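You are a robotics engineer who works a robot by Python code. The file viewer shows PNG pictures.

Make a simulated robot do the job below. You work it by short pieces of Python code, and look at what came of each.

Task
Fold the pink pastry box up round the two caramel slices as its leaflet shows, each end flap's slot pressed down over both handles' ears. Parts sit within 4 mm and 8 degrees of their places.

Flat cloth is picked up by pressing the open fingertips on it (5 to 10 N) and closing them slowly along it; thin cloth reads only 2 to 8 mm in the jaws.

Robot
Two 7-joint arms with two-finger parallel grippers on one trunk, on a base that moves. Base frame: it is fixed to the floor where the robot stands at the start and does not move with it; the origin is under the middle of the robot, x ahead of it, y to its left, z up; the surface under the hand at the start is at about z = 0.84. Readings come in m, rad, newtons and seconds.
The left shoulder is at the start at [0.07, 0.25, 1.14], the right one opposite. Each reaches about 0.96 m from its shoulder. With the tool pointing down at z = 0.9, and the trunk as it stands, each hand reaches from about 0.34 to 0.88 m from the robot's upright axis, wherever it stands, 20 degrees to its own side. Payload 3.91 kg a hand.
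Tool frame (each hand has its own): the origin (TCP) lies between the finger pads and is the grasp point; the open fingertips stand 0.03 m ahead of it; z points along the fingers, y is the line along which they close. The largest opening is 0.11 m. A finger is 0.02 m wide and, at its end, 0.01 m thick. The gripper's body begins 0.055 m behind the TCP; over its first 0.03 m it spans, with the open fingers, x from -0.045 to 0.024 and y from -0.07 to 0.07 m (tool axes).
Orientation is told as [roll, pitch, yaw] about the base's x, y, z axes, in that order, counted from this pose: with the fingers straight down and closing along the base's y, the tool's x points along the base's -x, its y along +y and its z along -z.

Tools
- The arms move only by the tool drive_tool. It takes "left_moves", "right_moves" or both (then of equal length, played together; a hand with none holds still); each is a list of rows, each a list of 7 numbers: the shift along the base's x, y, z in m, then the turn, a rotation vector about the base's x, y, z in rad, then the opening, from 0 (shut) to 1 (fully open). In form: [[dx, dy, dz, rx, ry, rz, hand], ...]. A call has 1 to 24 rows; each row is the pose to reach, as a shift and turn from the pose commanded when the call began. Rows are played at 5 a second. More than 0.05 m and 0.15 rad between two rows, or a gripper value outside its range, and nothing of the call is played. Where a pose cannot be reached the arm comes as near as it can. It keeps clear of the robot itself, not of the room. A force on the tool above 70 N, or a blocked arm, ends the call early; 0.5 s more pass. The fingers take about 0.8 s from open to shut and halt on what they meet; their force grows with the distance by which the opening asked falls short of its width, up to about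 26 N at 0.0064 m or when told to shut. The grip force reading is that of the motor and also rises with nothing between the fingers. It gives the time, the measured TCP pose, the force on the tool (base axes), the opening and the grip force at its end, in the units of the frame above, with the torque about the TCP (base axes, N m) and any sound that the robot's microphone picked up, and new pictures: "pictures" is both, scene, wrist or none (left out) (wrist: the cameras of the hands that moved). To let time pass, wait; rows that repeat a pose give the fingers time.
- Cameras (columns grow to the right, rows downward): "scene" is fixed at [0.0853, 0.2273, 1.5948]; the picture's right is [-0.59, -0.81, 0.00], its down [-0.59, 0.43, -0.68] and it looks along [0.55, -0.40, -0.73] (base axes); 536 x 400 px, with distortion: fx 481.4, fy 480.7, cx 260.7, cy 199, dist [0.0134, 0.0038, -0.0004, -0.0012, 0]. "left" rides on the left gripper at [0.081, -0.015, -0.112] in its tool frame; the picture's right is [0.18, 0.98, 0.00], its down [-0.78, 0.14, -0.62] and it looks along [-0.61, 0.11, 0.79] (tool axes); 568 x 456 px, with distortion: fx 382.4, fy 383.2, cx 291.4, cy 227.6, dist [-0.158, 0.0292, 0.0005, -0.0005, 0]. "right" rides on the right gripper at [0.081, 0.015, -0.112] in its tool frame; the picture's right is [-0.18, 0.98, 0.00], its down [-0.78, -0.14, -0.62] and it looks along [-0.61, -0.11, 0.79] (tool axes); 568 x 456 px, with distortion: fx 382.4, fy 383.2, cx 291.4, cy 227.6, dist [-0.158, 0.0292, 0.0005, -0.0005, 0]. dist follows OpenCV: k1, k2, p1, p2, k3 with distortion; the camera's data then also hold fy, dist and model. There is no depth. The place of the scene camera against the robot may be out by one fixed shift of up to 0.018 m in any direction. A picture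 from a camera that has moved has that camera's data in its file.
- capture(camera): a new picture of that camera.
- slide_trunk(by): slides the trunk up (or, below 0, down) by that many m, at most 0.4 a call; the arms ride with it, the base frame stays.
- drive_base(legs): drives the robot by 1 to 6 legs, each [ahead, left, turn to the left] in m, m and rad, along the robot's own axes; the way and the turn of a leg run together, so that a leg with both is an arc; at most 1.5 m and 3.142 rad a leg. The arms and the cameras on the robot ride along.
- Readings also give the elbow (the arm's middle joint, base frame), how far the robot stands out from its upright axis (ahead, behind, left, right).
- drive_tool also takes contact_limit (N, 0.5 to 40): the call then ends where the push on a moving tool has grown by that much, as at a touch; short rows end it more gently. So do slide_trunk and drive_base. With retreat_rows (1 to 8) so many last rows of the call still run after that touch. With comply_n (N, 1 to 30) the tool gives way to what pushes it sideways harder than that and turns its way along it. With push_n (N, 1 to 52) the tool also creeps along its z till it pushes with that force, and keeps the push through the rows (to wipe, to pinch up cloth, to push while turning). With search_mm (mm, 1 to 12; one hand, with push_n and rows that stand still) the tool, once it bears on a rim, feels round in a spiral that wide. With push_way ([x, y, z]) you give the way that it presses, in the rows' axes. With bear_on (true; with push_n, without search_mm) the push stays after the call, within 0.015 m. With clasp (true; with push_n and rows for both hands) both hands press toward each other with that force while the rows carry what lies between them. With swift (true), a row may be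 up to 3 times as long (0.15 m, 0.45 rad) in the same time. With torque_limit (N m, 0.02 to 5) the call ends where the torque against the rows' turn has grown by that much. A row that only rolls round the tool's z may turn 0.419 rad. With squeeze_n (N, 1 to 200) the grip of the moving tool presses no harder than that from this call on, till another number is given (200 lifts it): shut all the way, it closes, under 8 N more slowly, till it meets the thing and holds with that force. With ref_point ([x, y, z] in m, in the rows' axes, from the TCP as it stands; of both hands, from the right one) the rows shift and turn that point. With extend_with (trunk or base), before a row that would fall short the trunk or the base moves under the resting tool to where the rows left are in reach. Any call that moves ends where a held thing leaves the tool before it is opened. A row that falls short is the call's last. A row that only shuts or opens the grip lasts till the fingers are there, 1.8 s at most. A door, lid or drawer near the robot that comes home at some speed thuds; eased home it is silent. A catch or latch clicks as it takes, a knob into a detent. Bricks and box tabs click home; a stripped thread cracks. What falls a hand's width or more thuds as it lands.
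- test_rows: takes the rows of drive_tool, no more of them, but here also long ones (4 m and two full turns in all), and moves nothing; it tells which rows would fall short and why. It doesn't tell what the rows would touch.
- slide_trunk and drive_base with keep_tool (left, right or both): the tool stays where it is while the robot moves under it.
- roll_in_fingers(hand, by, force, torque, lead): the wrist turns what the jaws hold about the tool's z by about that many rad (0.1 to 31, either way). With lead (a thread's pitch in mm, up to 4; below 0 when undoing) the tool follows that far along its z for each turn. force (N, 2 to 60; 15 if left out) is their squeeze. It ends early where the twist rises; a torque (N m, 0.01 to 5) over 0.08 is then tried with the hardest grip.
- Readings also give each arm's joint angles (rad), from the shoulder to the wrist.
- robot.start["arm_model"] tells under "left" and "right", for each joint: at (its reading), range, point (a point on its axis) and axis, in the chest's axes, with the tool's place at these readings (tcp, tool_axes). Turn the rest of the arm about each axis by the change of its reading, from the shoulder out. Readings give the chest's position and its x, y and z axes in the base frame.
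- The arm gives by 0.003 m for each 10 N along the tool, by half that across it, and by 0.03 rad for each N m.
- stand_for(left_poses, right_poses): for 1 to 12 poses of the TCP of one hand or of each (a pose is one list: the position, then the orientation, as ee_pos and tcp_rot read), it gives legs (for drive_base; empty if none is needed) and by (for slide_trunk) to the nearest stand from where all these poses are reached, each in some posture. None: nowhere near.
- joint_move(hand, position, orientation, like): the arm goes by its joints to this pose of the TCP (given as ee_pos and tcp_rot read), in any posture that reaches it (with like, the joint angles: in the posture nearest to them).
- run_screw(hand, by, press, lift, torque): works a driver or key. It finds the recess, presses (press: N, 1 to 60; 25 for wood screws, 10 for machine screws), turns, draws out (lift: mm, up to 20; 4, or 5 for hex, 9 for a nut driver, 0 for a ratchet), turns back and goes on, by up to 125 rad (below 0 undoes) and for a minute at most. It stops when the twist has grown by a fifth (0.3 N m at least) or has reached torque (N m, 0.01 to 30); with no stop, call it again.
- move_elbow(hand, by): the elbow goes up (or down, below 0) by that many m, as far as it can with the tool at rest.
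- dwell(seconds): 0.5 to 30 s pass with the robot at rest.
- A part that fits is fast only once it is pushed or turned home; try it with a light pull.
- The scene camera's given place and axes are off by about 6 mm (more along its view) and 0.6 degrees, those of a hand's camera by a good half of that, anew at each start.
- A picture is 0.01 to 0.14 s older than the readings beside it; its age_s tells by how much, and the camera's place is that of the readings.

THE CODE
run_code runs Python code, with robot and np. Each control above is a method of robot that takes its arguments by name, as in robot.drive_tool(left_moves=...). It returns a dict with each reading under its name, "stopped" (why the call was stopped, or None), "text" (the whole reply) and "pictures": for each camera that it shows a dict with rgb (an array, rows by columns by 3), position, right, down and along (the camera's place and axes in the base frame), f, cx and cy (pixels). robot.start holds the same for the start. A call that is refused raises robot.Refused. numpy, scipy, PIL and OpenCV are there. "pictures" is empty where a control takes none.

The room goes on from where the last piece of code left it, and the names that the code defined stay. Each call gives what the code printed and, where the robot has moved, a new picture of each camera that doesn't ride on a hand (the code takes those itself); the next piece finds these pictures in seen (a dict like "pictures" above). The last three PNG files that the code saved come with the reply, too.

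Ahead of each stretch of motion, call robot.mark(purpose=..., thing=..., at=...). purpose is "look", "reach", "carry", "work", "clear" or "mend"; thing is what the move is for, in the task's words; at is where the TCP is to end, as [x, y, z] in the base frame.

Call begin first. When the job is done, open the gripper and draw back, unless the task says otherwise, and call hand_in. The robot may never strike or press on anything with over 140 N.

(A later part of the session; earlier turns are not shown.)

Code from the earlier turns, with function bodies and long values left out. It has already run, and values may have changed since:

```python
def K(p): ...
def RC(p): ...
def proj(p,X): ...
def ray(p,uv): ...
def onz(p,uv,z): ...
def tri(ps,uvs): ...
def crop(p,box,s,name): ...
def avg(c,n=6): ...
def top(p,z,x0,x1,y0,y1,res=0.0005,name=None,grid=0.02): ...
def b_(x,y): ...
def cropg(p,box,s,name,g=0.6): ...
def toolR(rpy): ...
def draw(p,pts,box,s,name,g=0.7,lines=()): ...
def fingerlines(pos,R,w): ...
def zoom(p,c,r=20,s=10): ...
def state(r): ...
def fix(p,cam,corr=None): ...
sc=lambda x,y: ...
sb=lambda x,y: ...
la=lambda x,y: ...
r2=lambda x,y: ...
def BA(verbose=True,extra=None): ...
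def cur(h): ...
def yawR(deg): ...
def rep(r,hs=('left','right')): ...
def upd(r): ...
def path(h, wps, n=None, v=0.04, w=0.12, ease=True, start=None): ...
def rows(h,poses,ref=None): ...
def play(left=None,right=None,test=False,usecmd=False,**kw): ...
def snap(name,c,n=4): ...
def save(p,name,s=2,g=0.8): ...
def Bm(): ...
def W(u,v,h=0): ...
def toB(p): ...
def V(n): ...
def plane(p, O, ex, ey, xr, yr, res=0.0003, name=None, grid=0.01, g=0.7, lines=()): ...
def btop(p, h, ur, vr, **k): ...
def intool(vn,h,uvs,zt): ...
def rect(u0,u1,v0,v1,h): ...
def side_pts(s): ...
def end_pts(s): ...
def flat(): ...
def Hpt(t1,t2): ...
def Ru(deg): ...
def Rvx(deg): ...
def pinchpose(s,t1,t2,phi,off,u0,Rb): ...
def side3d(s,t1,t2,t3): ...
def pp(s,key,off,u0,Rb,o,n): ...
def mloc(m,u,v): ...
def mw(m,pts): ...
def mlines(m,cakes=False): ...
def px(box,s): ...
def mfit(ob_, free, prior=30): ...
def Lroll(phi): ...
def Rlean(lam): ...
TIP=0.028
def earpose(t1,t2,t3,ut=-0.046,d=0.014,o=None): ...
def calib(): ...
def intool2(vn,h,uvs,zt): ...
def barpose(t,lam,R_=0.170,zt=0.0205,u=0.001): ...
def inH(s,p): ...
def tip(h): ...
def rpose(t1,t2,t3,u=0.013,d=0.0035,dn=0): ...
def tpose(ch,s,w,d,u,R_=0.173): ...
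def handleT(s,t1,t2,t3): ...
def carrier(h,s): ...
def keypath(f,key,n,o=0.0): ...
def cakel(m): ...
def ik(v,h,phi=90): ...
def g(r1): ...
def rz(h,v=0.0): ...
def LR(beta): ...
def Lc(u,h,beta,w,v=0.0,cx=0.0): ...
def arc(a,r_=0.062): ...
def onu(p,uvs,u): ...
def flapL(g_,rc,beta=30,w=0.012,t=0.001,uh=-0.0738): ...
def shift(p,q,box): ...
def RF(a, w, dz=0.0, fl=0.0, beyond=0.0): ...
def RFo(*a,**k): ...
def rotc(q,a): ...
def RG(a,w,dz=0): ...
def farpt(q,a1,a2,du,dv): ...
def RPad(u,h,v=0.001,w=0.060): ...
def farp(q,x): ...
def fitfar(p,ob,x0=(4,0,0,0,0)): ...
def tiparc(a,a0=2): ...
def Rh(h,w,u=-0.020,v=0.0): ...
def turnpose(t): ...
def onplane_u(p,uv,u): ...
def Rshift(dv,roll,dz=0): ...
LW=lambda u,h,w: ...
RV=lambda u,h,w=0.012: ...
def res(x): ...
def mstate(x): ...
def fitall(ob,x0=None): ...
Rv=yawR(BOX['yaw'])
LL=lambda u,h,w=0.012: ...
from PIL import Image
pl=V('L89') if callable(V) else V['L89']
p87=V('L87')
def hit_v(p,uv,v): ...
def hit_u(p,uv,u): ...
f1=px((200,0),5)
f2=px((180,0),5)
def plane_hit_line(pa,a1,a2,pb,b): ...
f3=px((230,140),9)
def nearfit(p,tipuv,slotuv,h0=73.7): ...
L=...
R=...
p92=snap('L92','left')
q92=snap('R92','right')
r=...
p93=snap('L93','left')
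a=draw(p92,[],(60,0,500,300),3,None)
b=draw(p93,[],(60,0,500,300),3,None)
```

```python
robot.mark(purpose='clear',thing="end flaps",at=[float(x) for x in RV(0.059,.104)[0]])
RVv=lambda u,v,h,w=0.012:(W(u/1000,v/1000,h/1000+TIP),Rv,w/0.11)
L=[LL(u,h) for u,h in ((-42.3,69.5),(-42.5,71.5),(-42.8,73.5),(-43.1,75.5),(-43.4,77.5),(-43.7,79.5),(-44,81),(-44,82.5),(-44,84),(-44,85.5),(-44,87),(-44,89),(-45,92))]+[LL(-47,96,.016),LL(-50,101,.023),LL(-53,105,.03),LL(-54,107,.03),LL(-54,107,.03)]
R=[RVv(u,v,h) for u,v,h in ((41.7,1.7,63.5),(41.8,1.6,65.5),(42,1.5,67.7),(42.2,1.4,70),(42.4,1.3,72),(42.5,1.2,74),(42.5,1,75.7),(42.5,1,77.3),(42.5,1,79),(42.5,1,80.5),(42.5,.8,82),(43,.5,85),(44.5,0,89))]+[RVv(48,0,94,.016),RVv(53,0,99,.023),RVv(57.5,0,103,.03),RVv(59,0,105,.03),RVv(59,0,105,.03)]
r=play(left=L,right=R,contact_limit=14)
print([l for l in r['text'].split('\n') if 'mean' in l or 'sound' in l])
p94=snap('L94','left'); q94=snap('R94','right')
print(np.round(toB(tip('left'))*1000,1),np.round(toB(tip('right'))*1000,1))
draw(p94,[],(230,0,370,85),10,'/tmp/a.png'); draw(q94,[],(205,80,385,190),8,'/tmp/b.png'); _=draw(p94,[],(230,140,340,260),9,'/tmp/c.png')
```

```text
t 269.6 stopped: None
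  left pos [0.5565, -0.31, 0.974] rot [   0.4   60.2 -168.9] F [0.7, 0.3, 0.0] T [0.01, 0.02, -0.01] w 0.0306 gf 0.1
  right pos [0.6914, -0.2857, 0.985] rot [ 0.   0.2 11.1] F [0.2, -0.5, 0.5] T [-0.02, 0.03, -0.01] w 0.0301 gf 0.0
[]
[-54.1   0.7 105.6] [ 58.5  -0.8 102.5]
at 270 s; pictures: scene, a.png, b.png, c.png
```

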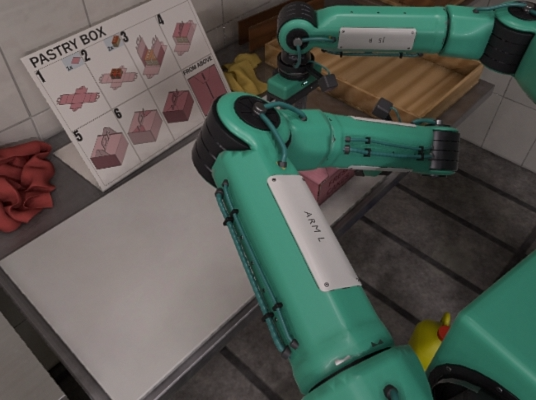

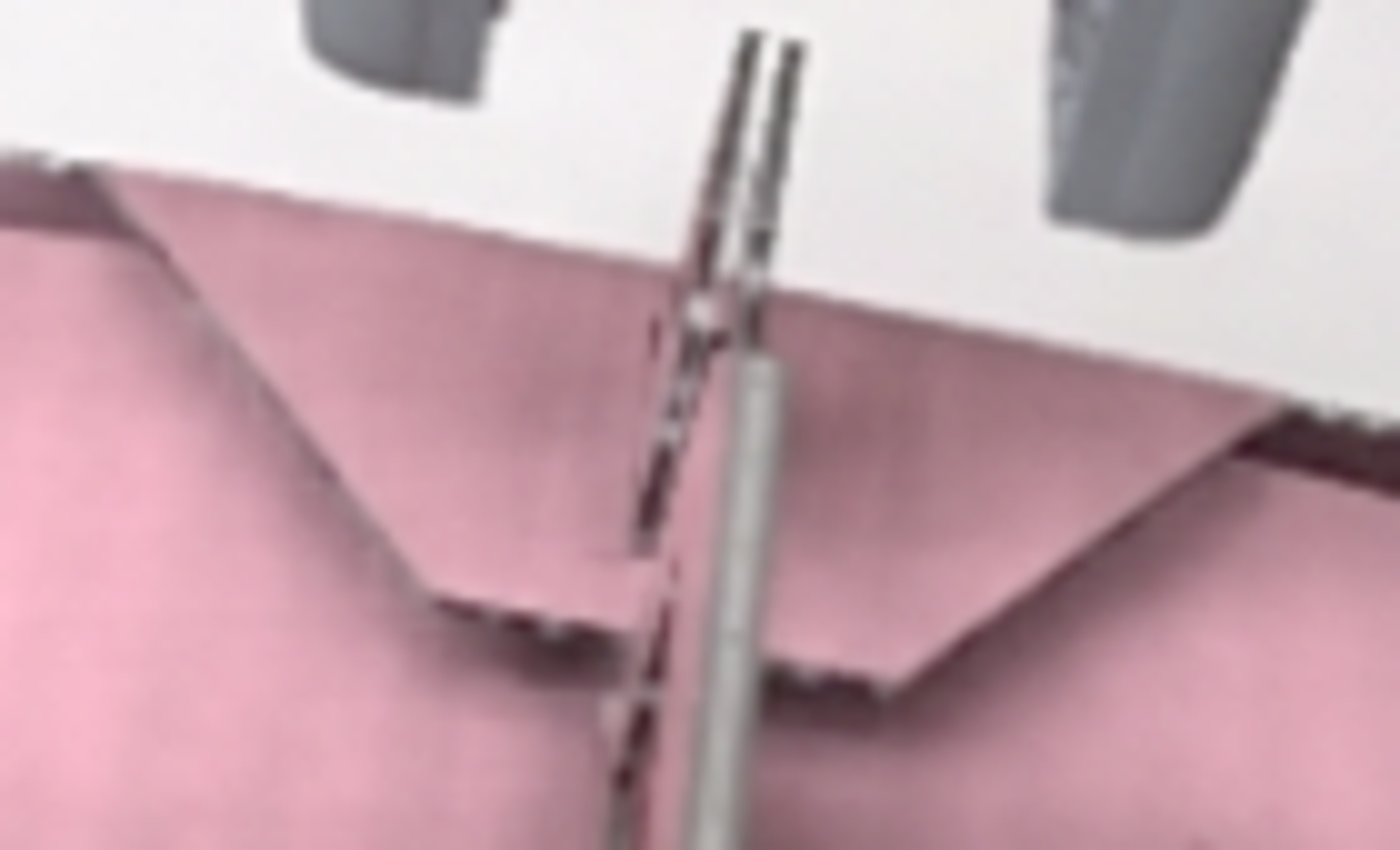

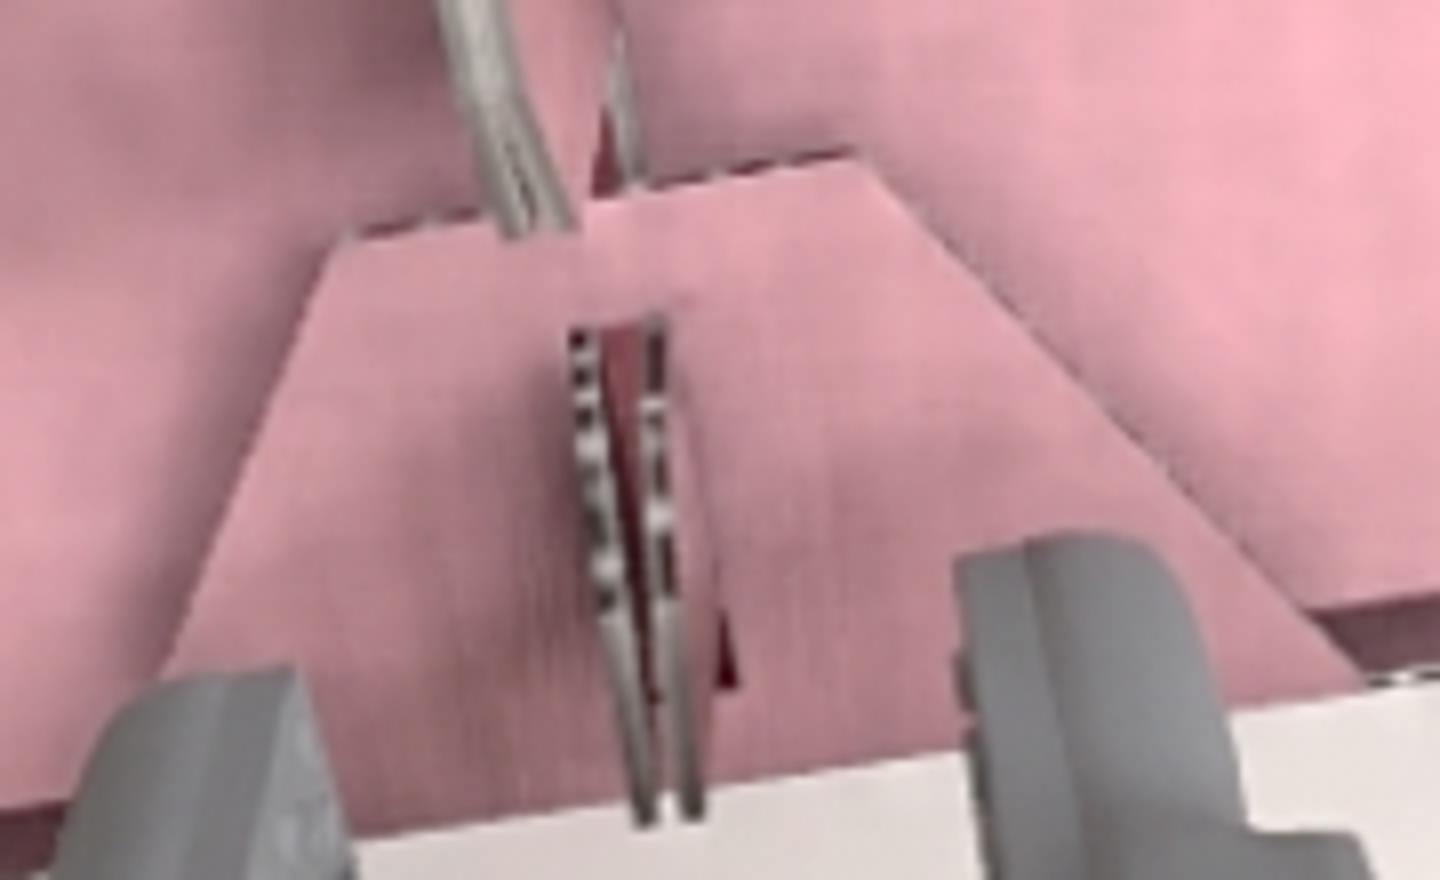

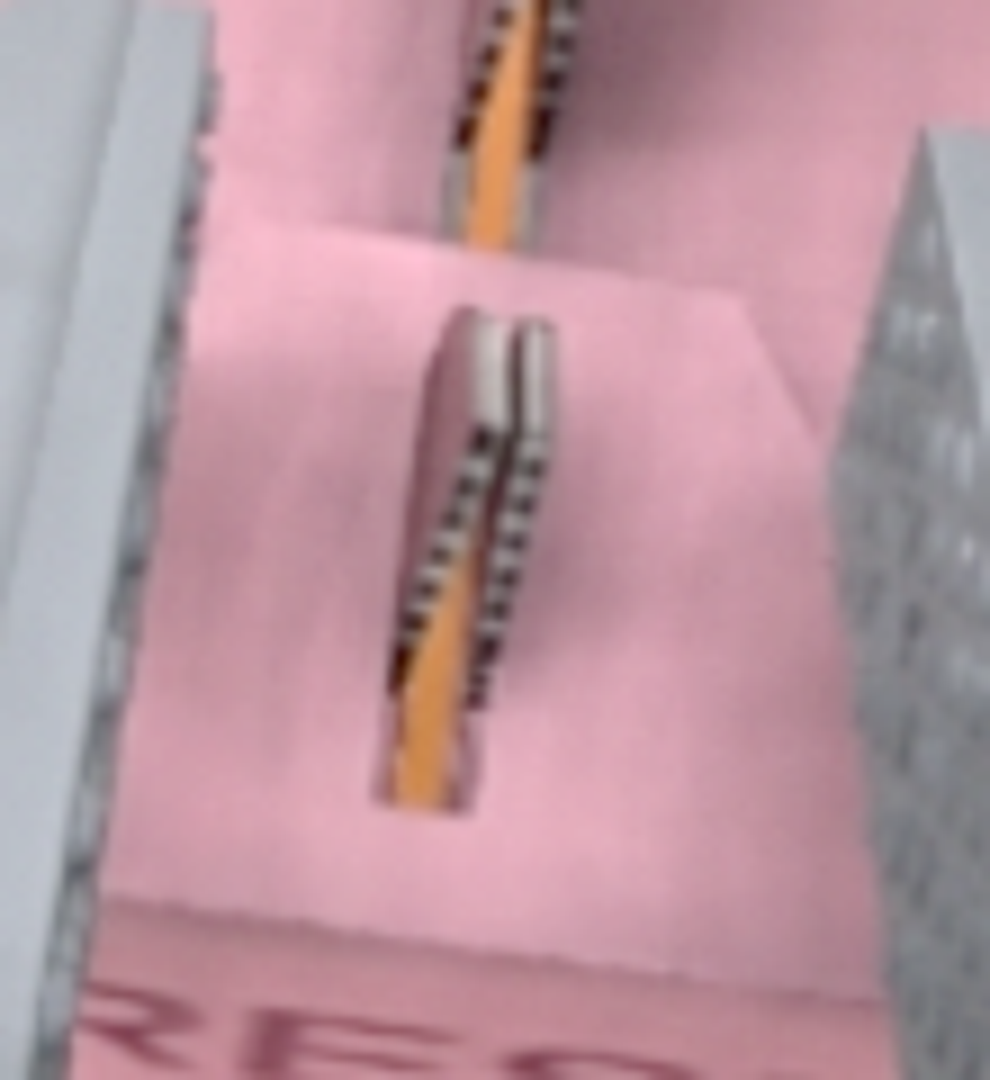

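```python
gl=px((230,0),10); gr=px((205,80),8)
P={}
for nm,a,b in [('tip v+',gl(428,590),gr(860,160)),('tip v-',gl(893,675),gr(338,246)),('hinge v+',gl(88,165),gr(1368,685)),('ear v+',gl(753,32),gr(692,818)),('root v+',gl(643,553),gr(655,315))]:
    X,e=tri([p94,q94],[a,b]); P[nm]=toB(X)*1000; print(nm,np.round(P[nm],1),e)
t=(P['tip v+']+P['tip v-'])/2; d=t-P['hinge v+']; print('far slope',np.degrees(np.arctan2(d[2],-d[0])))
print('near',nearfit(p94,f3(490,252),f3(425,808)),'was',nearfit(pl,f3(490,260),f3(430,828)))
```

```text
tip v+ [36.2 14.7 78.2] [array([0.3, 0. ]), array([ 0.4, -0.1])]
tip v- [ 35.7 -13.   78.7] [array([ 0.2, -0. ]), array([ 0.3, -0.1])]
hinge v+ [74.6 40.3 73.1] [array([0.5, 0.2]), array([ 0.7, -0.1])]
ear v+ [ 59.5   1.6 102.7] [array([0.3, 0. ]), array([ 0.4, -0.1])]
root v+ [42.9  2.5 77.8] [array([ 0.1, -0. ]), array([ 0.1, -0. ])]
far slope 7.818339844842217
near [-75.4   5.5   1.1   1.1] was [-75.1   8.5   0.3  -0. ]
at 270 s; pictures: none, as the robot has not moved
```

```python
pl0,Rl0=cur('left'); pr0,Rr0=cur('right')
Uv=Bm()[:,0]
wl=[(pl0-0.02*Uv+[0,0,.035],None,0.55),(pl0+np.array([-0.045,0.05,.085]),LR(42),1.0),(np.array([0.50,-0.02,1.08]),LR(60),1.0)]
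wr=[(pr0+[0.003,0,.04],None,0.55),(pr0+np.array([-0.01,-0.035,.09]),None,1.0),(np.array([0.62,-0.47,1.10]),None,1.0)]
Lp=path('left',wl,n=14); Rp=path('right',wr,n=14)
for a,b in zip(Lp,Rp): print(np.round(a[0],3),round(a[2],2),np.round(b[0],3),round(b[2],2))
play(left=Lp,right=Rp,test=True)
```

```text
[ 0.551 -0.311  0.983] 0.34 [ 0.692 -0.286  0.993] 0.33
[ 0.541 -0.313  1.002] 0.5 [ 0.693 -0.286  1.009] 0.44
[ 0.53  -0.299  1.023] 0.67 [ 0.693 -0.289  1.03 ] 0.59
[ 0.52  -0.279  1.042] 0.85 [ 0.689 -0.301  1.047] 0.75
[ 0.511 -0.257  1.059] 1.0 [ 0.684 -0.313  1.064] 0.91
[ 0.51  -0.228  1.062] 1.0 [ 0.678 -0.329  1.076] 1.0
[ 0.509 -0.199  1.064] 1.0 [ 0.67  -0.349  1.08 ] 1.0
[ 0.507 -0.169  1.067] 1.0 [ 0.662 -0.368  1.083] 1.0
[ 0.506 -0.14   1.069] 1.0 [ 0.654 -0.388  1.086] 1.0
[ 0.504 -0.111  1.072] 1.0 [ 0.645 -0.408  1.09 ] 1.0
[ 0.503 -0.082  1.075] 1.0 [ 0.637 -0.428  1.093] 1.0
[ 0.502 -0.052  1.077] 1.0 [ 0.629 -0.448  1.096] 1.0
[ 0.5   -0.03   1.079] 1.0 [ 0.623 -0.463  1.099] 1.0
[ 0.5  -0.02  1.08] 1.0 [ 0.62 -0.47  1.1 ] 1.0
every row is in reach
at 270 s; pictures: scene
```

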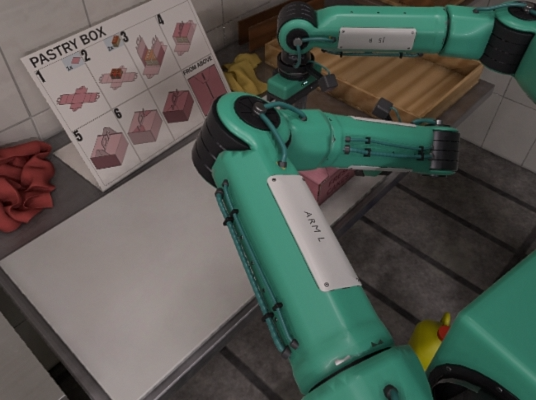

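```python
robot.mark(purpose='clear',thing='pastry box',at=[0.62,-0.47,1.10])
r=play(left=Lp,right=Rp)
print([l for l in r['text'].split('\n') if 'sound' in l])
s95=snap('S95','scene',8); p95=snap('L95','left'); q95=snap('R95','right')
draw(s95,[],(0,0,536,400),3,'/tmp/a.png'); draw(s95,[],(230,100,390,230),9,'/tmp/b.png')
Image.fromarray(np.hstack([draw(p95,[],(0,0,568,456),2,None),draw(q95,[],(0,0,568,456),2,None)])).save('/tmp/c.png')
```

```text
t 273.5 stopped: None
  left pos [0.5, -0.0211, 1.0816] rot [  -0.2   29.5 -169.3] F [-0.1, -0.4, -1.3] T [0.01, -0.02, -0.02] w 0.1096 gf 0.0
  right pos [0.6196, -0.4695, 1.1007] rot [-0.1  0.1 10.9] F [0.4, -0.4, -0.2] T [-0.01, -0.02, 0.0] w 0.1101 gf 0.1
[]
at 274 s; pictures: scene, a.png, b.png
```

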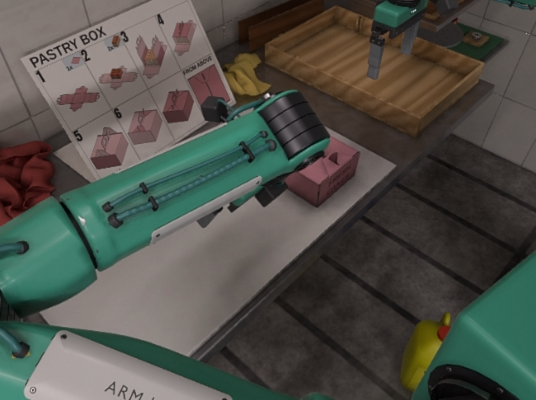

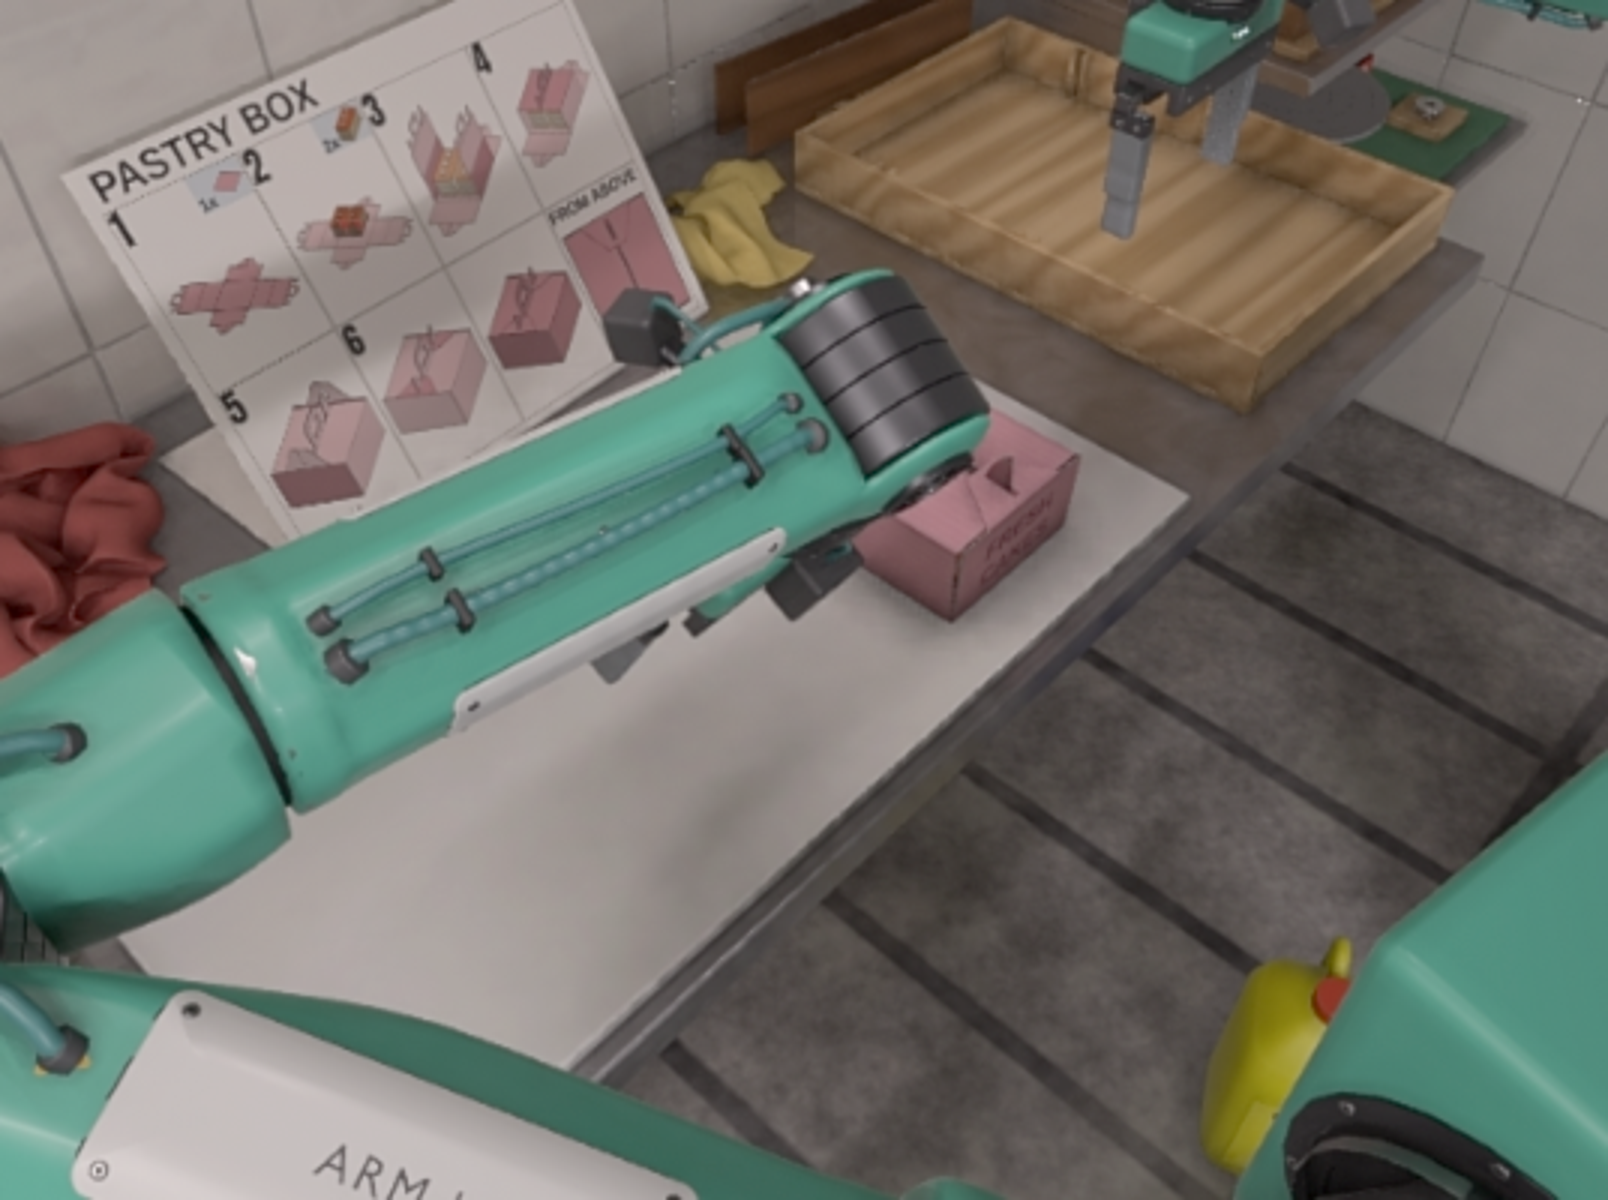

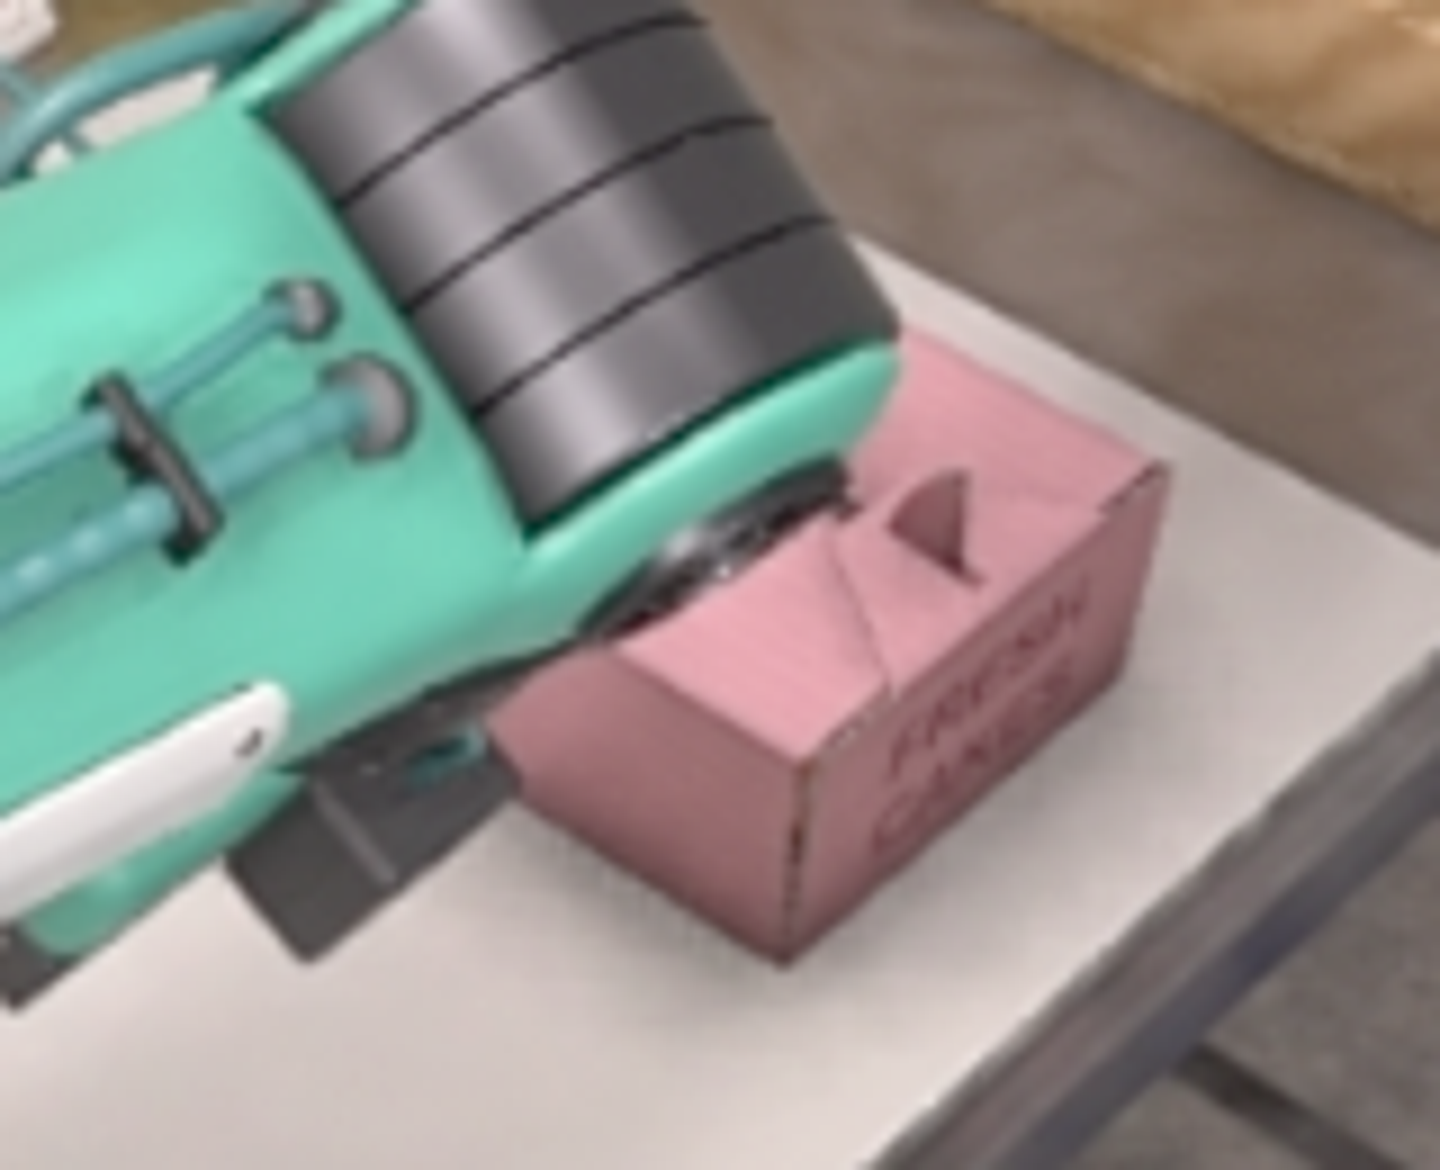

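View /tmp/c.png

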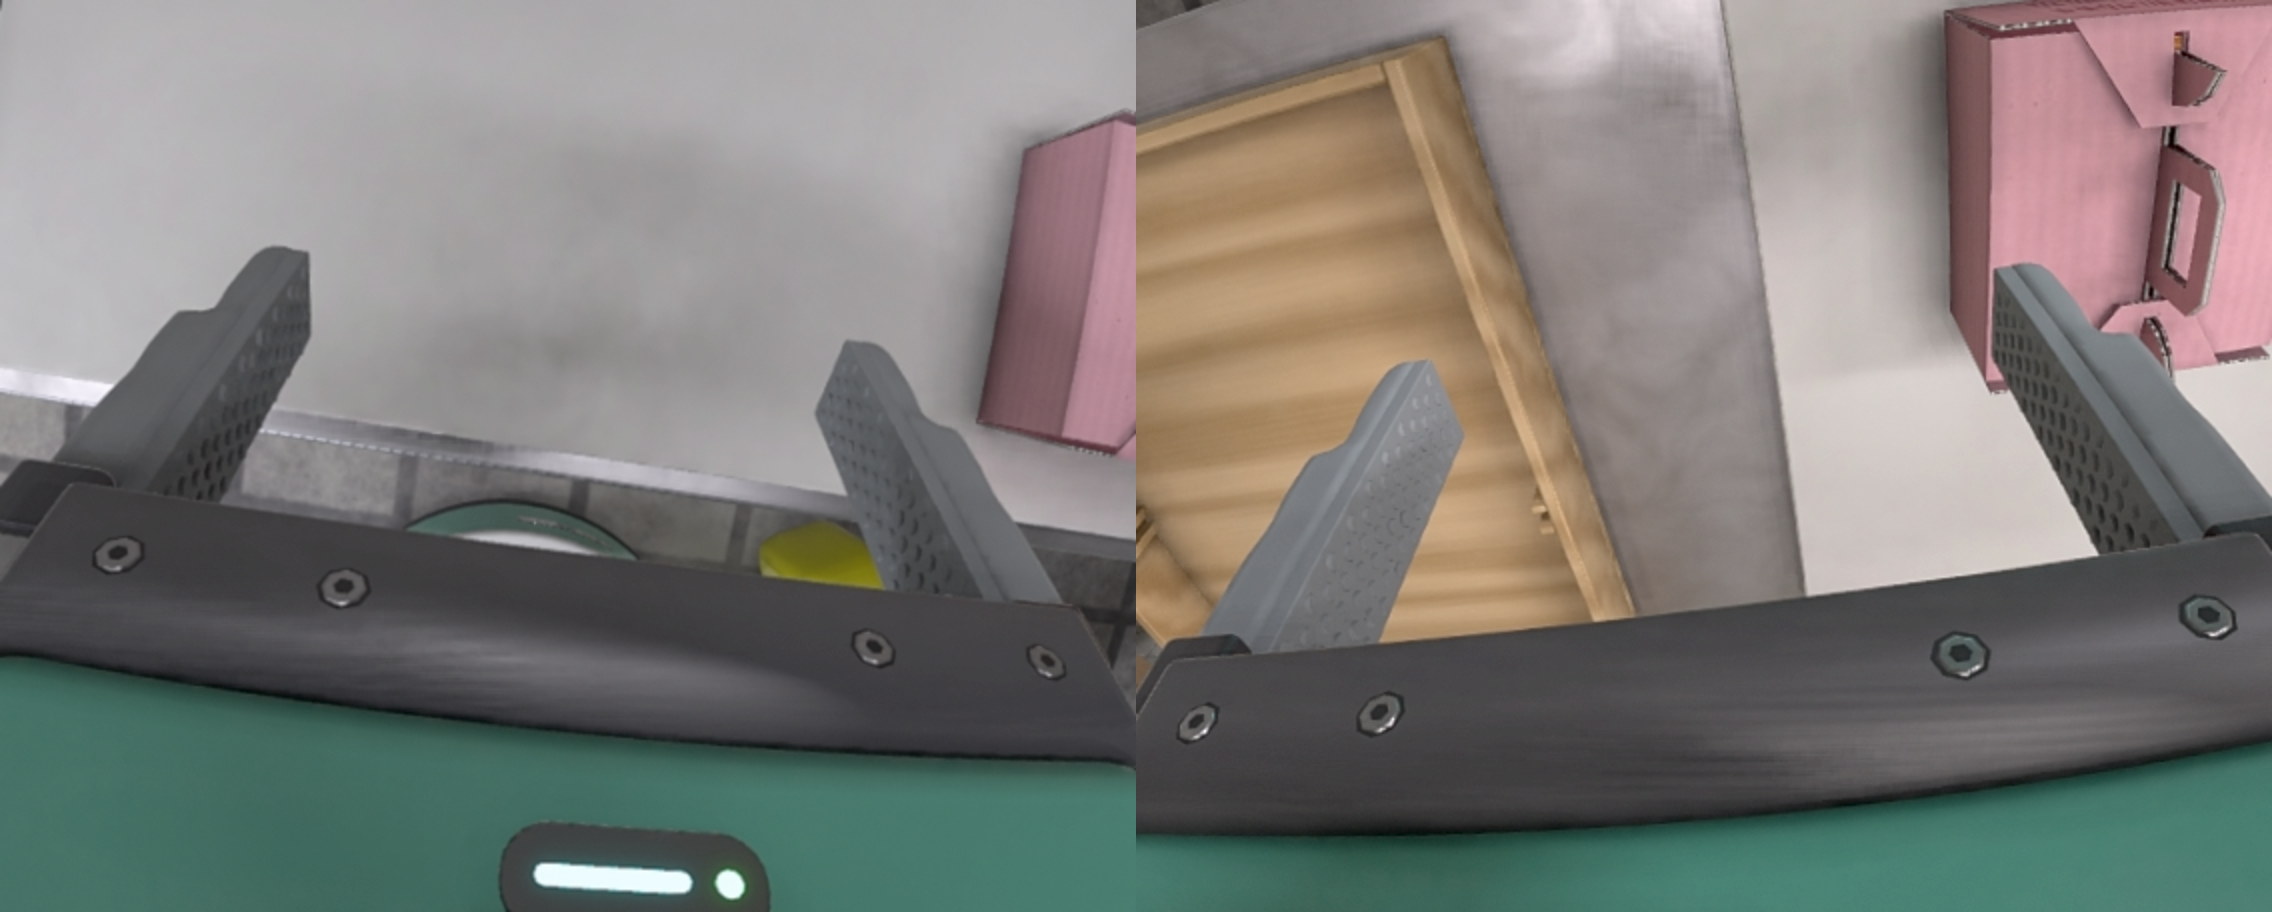

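```python
r=upd(robot.dwell(seconds=5))
q96=snap('R96','right')
for nm,pt in [('near tip',(503,63)),('near ear',(543,35)),('far tip',(491,153)),('far tip2',(524,155)),('handle',(536,81)),('corner',(427,19))]: print(nm,shift(q95,q96,np.array(pt,np.float32)))
Image.fromarray(np.hstack([draw(q95,[],(400,0,568,210),5,None),draw(q96,[],(400,0,568,210),5,None)])).save('/tmp/a.png')
```

```text
near tip [-0.02 -0.02]
near ear [0.07 0.04]
far tip [-0.06  0.11]
far tip2 [0.08 0.18]
handle [0.14 0.08]
corner [0.01 0.13]
at 279 s; pictures: scene, a.png
```

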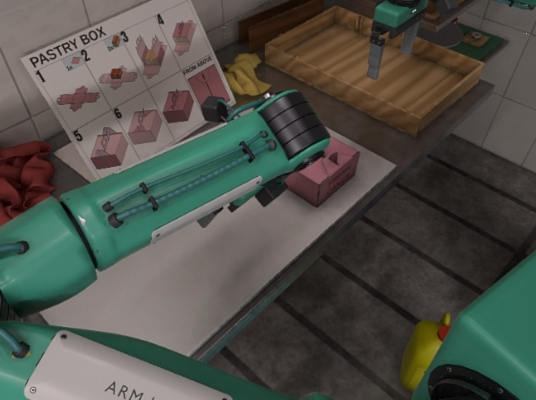

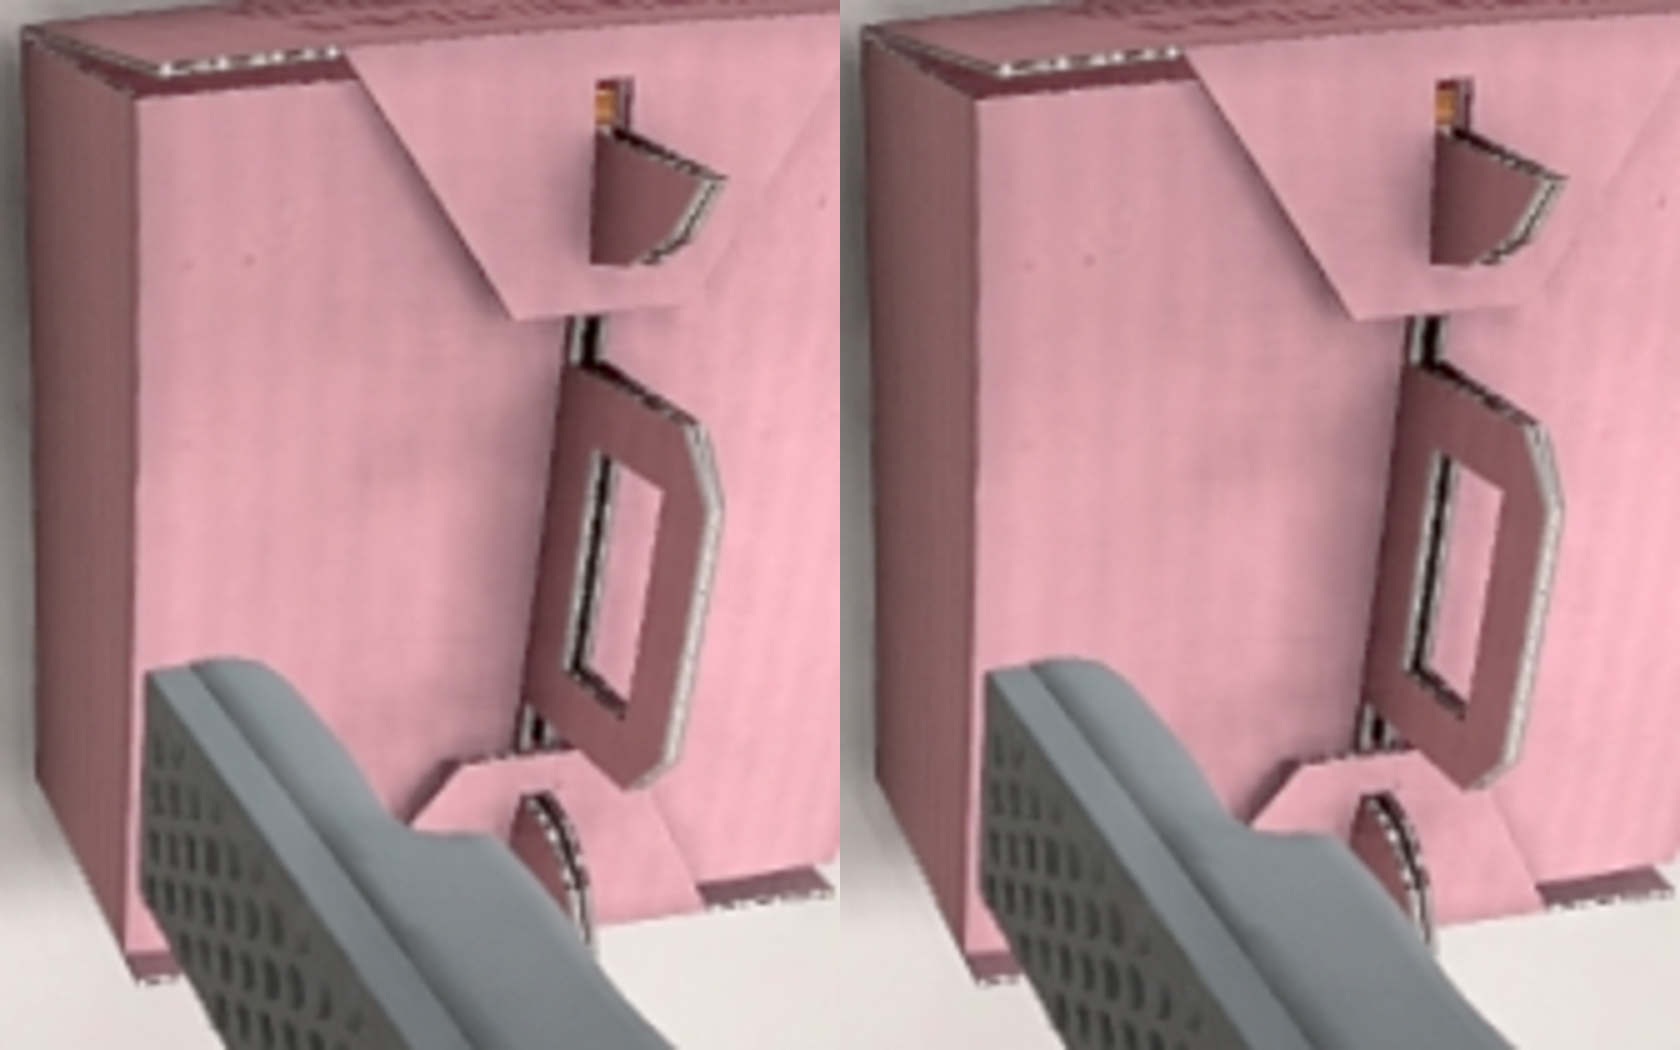

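Request:
hand_in()

```text
Handed in.
```

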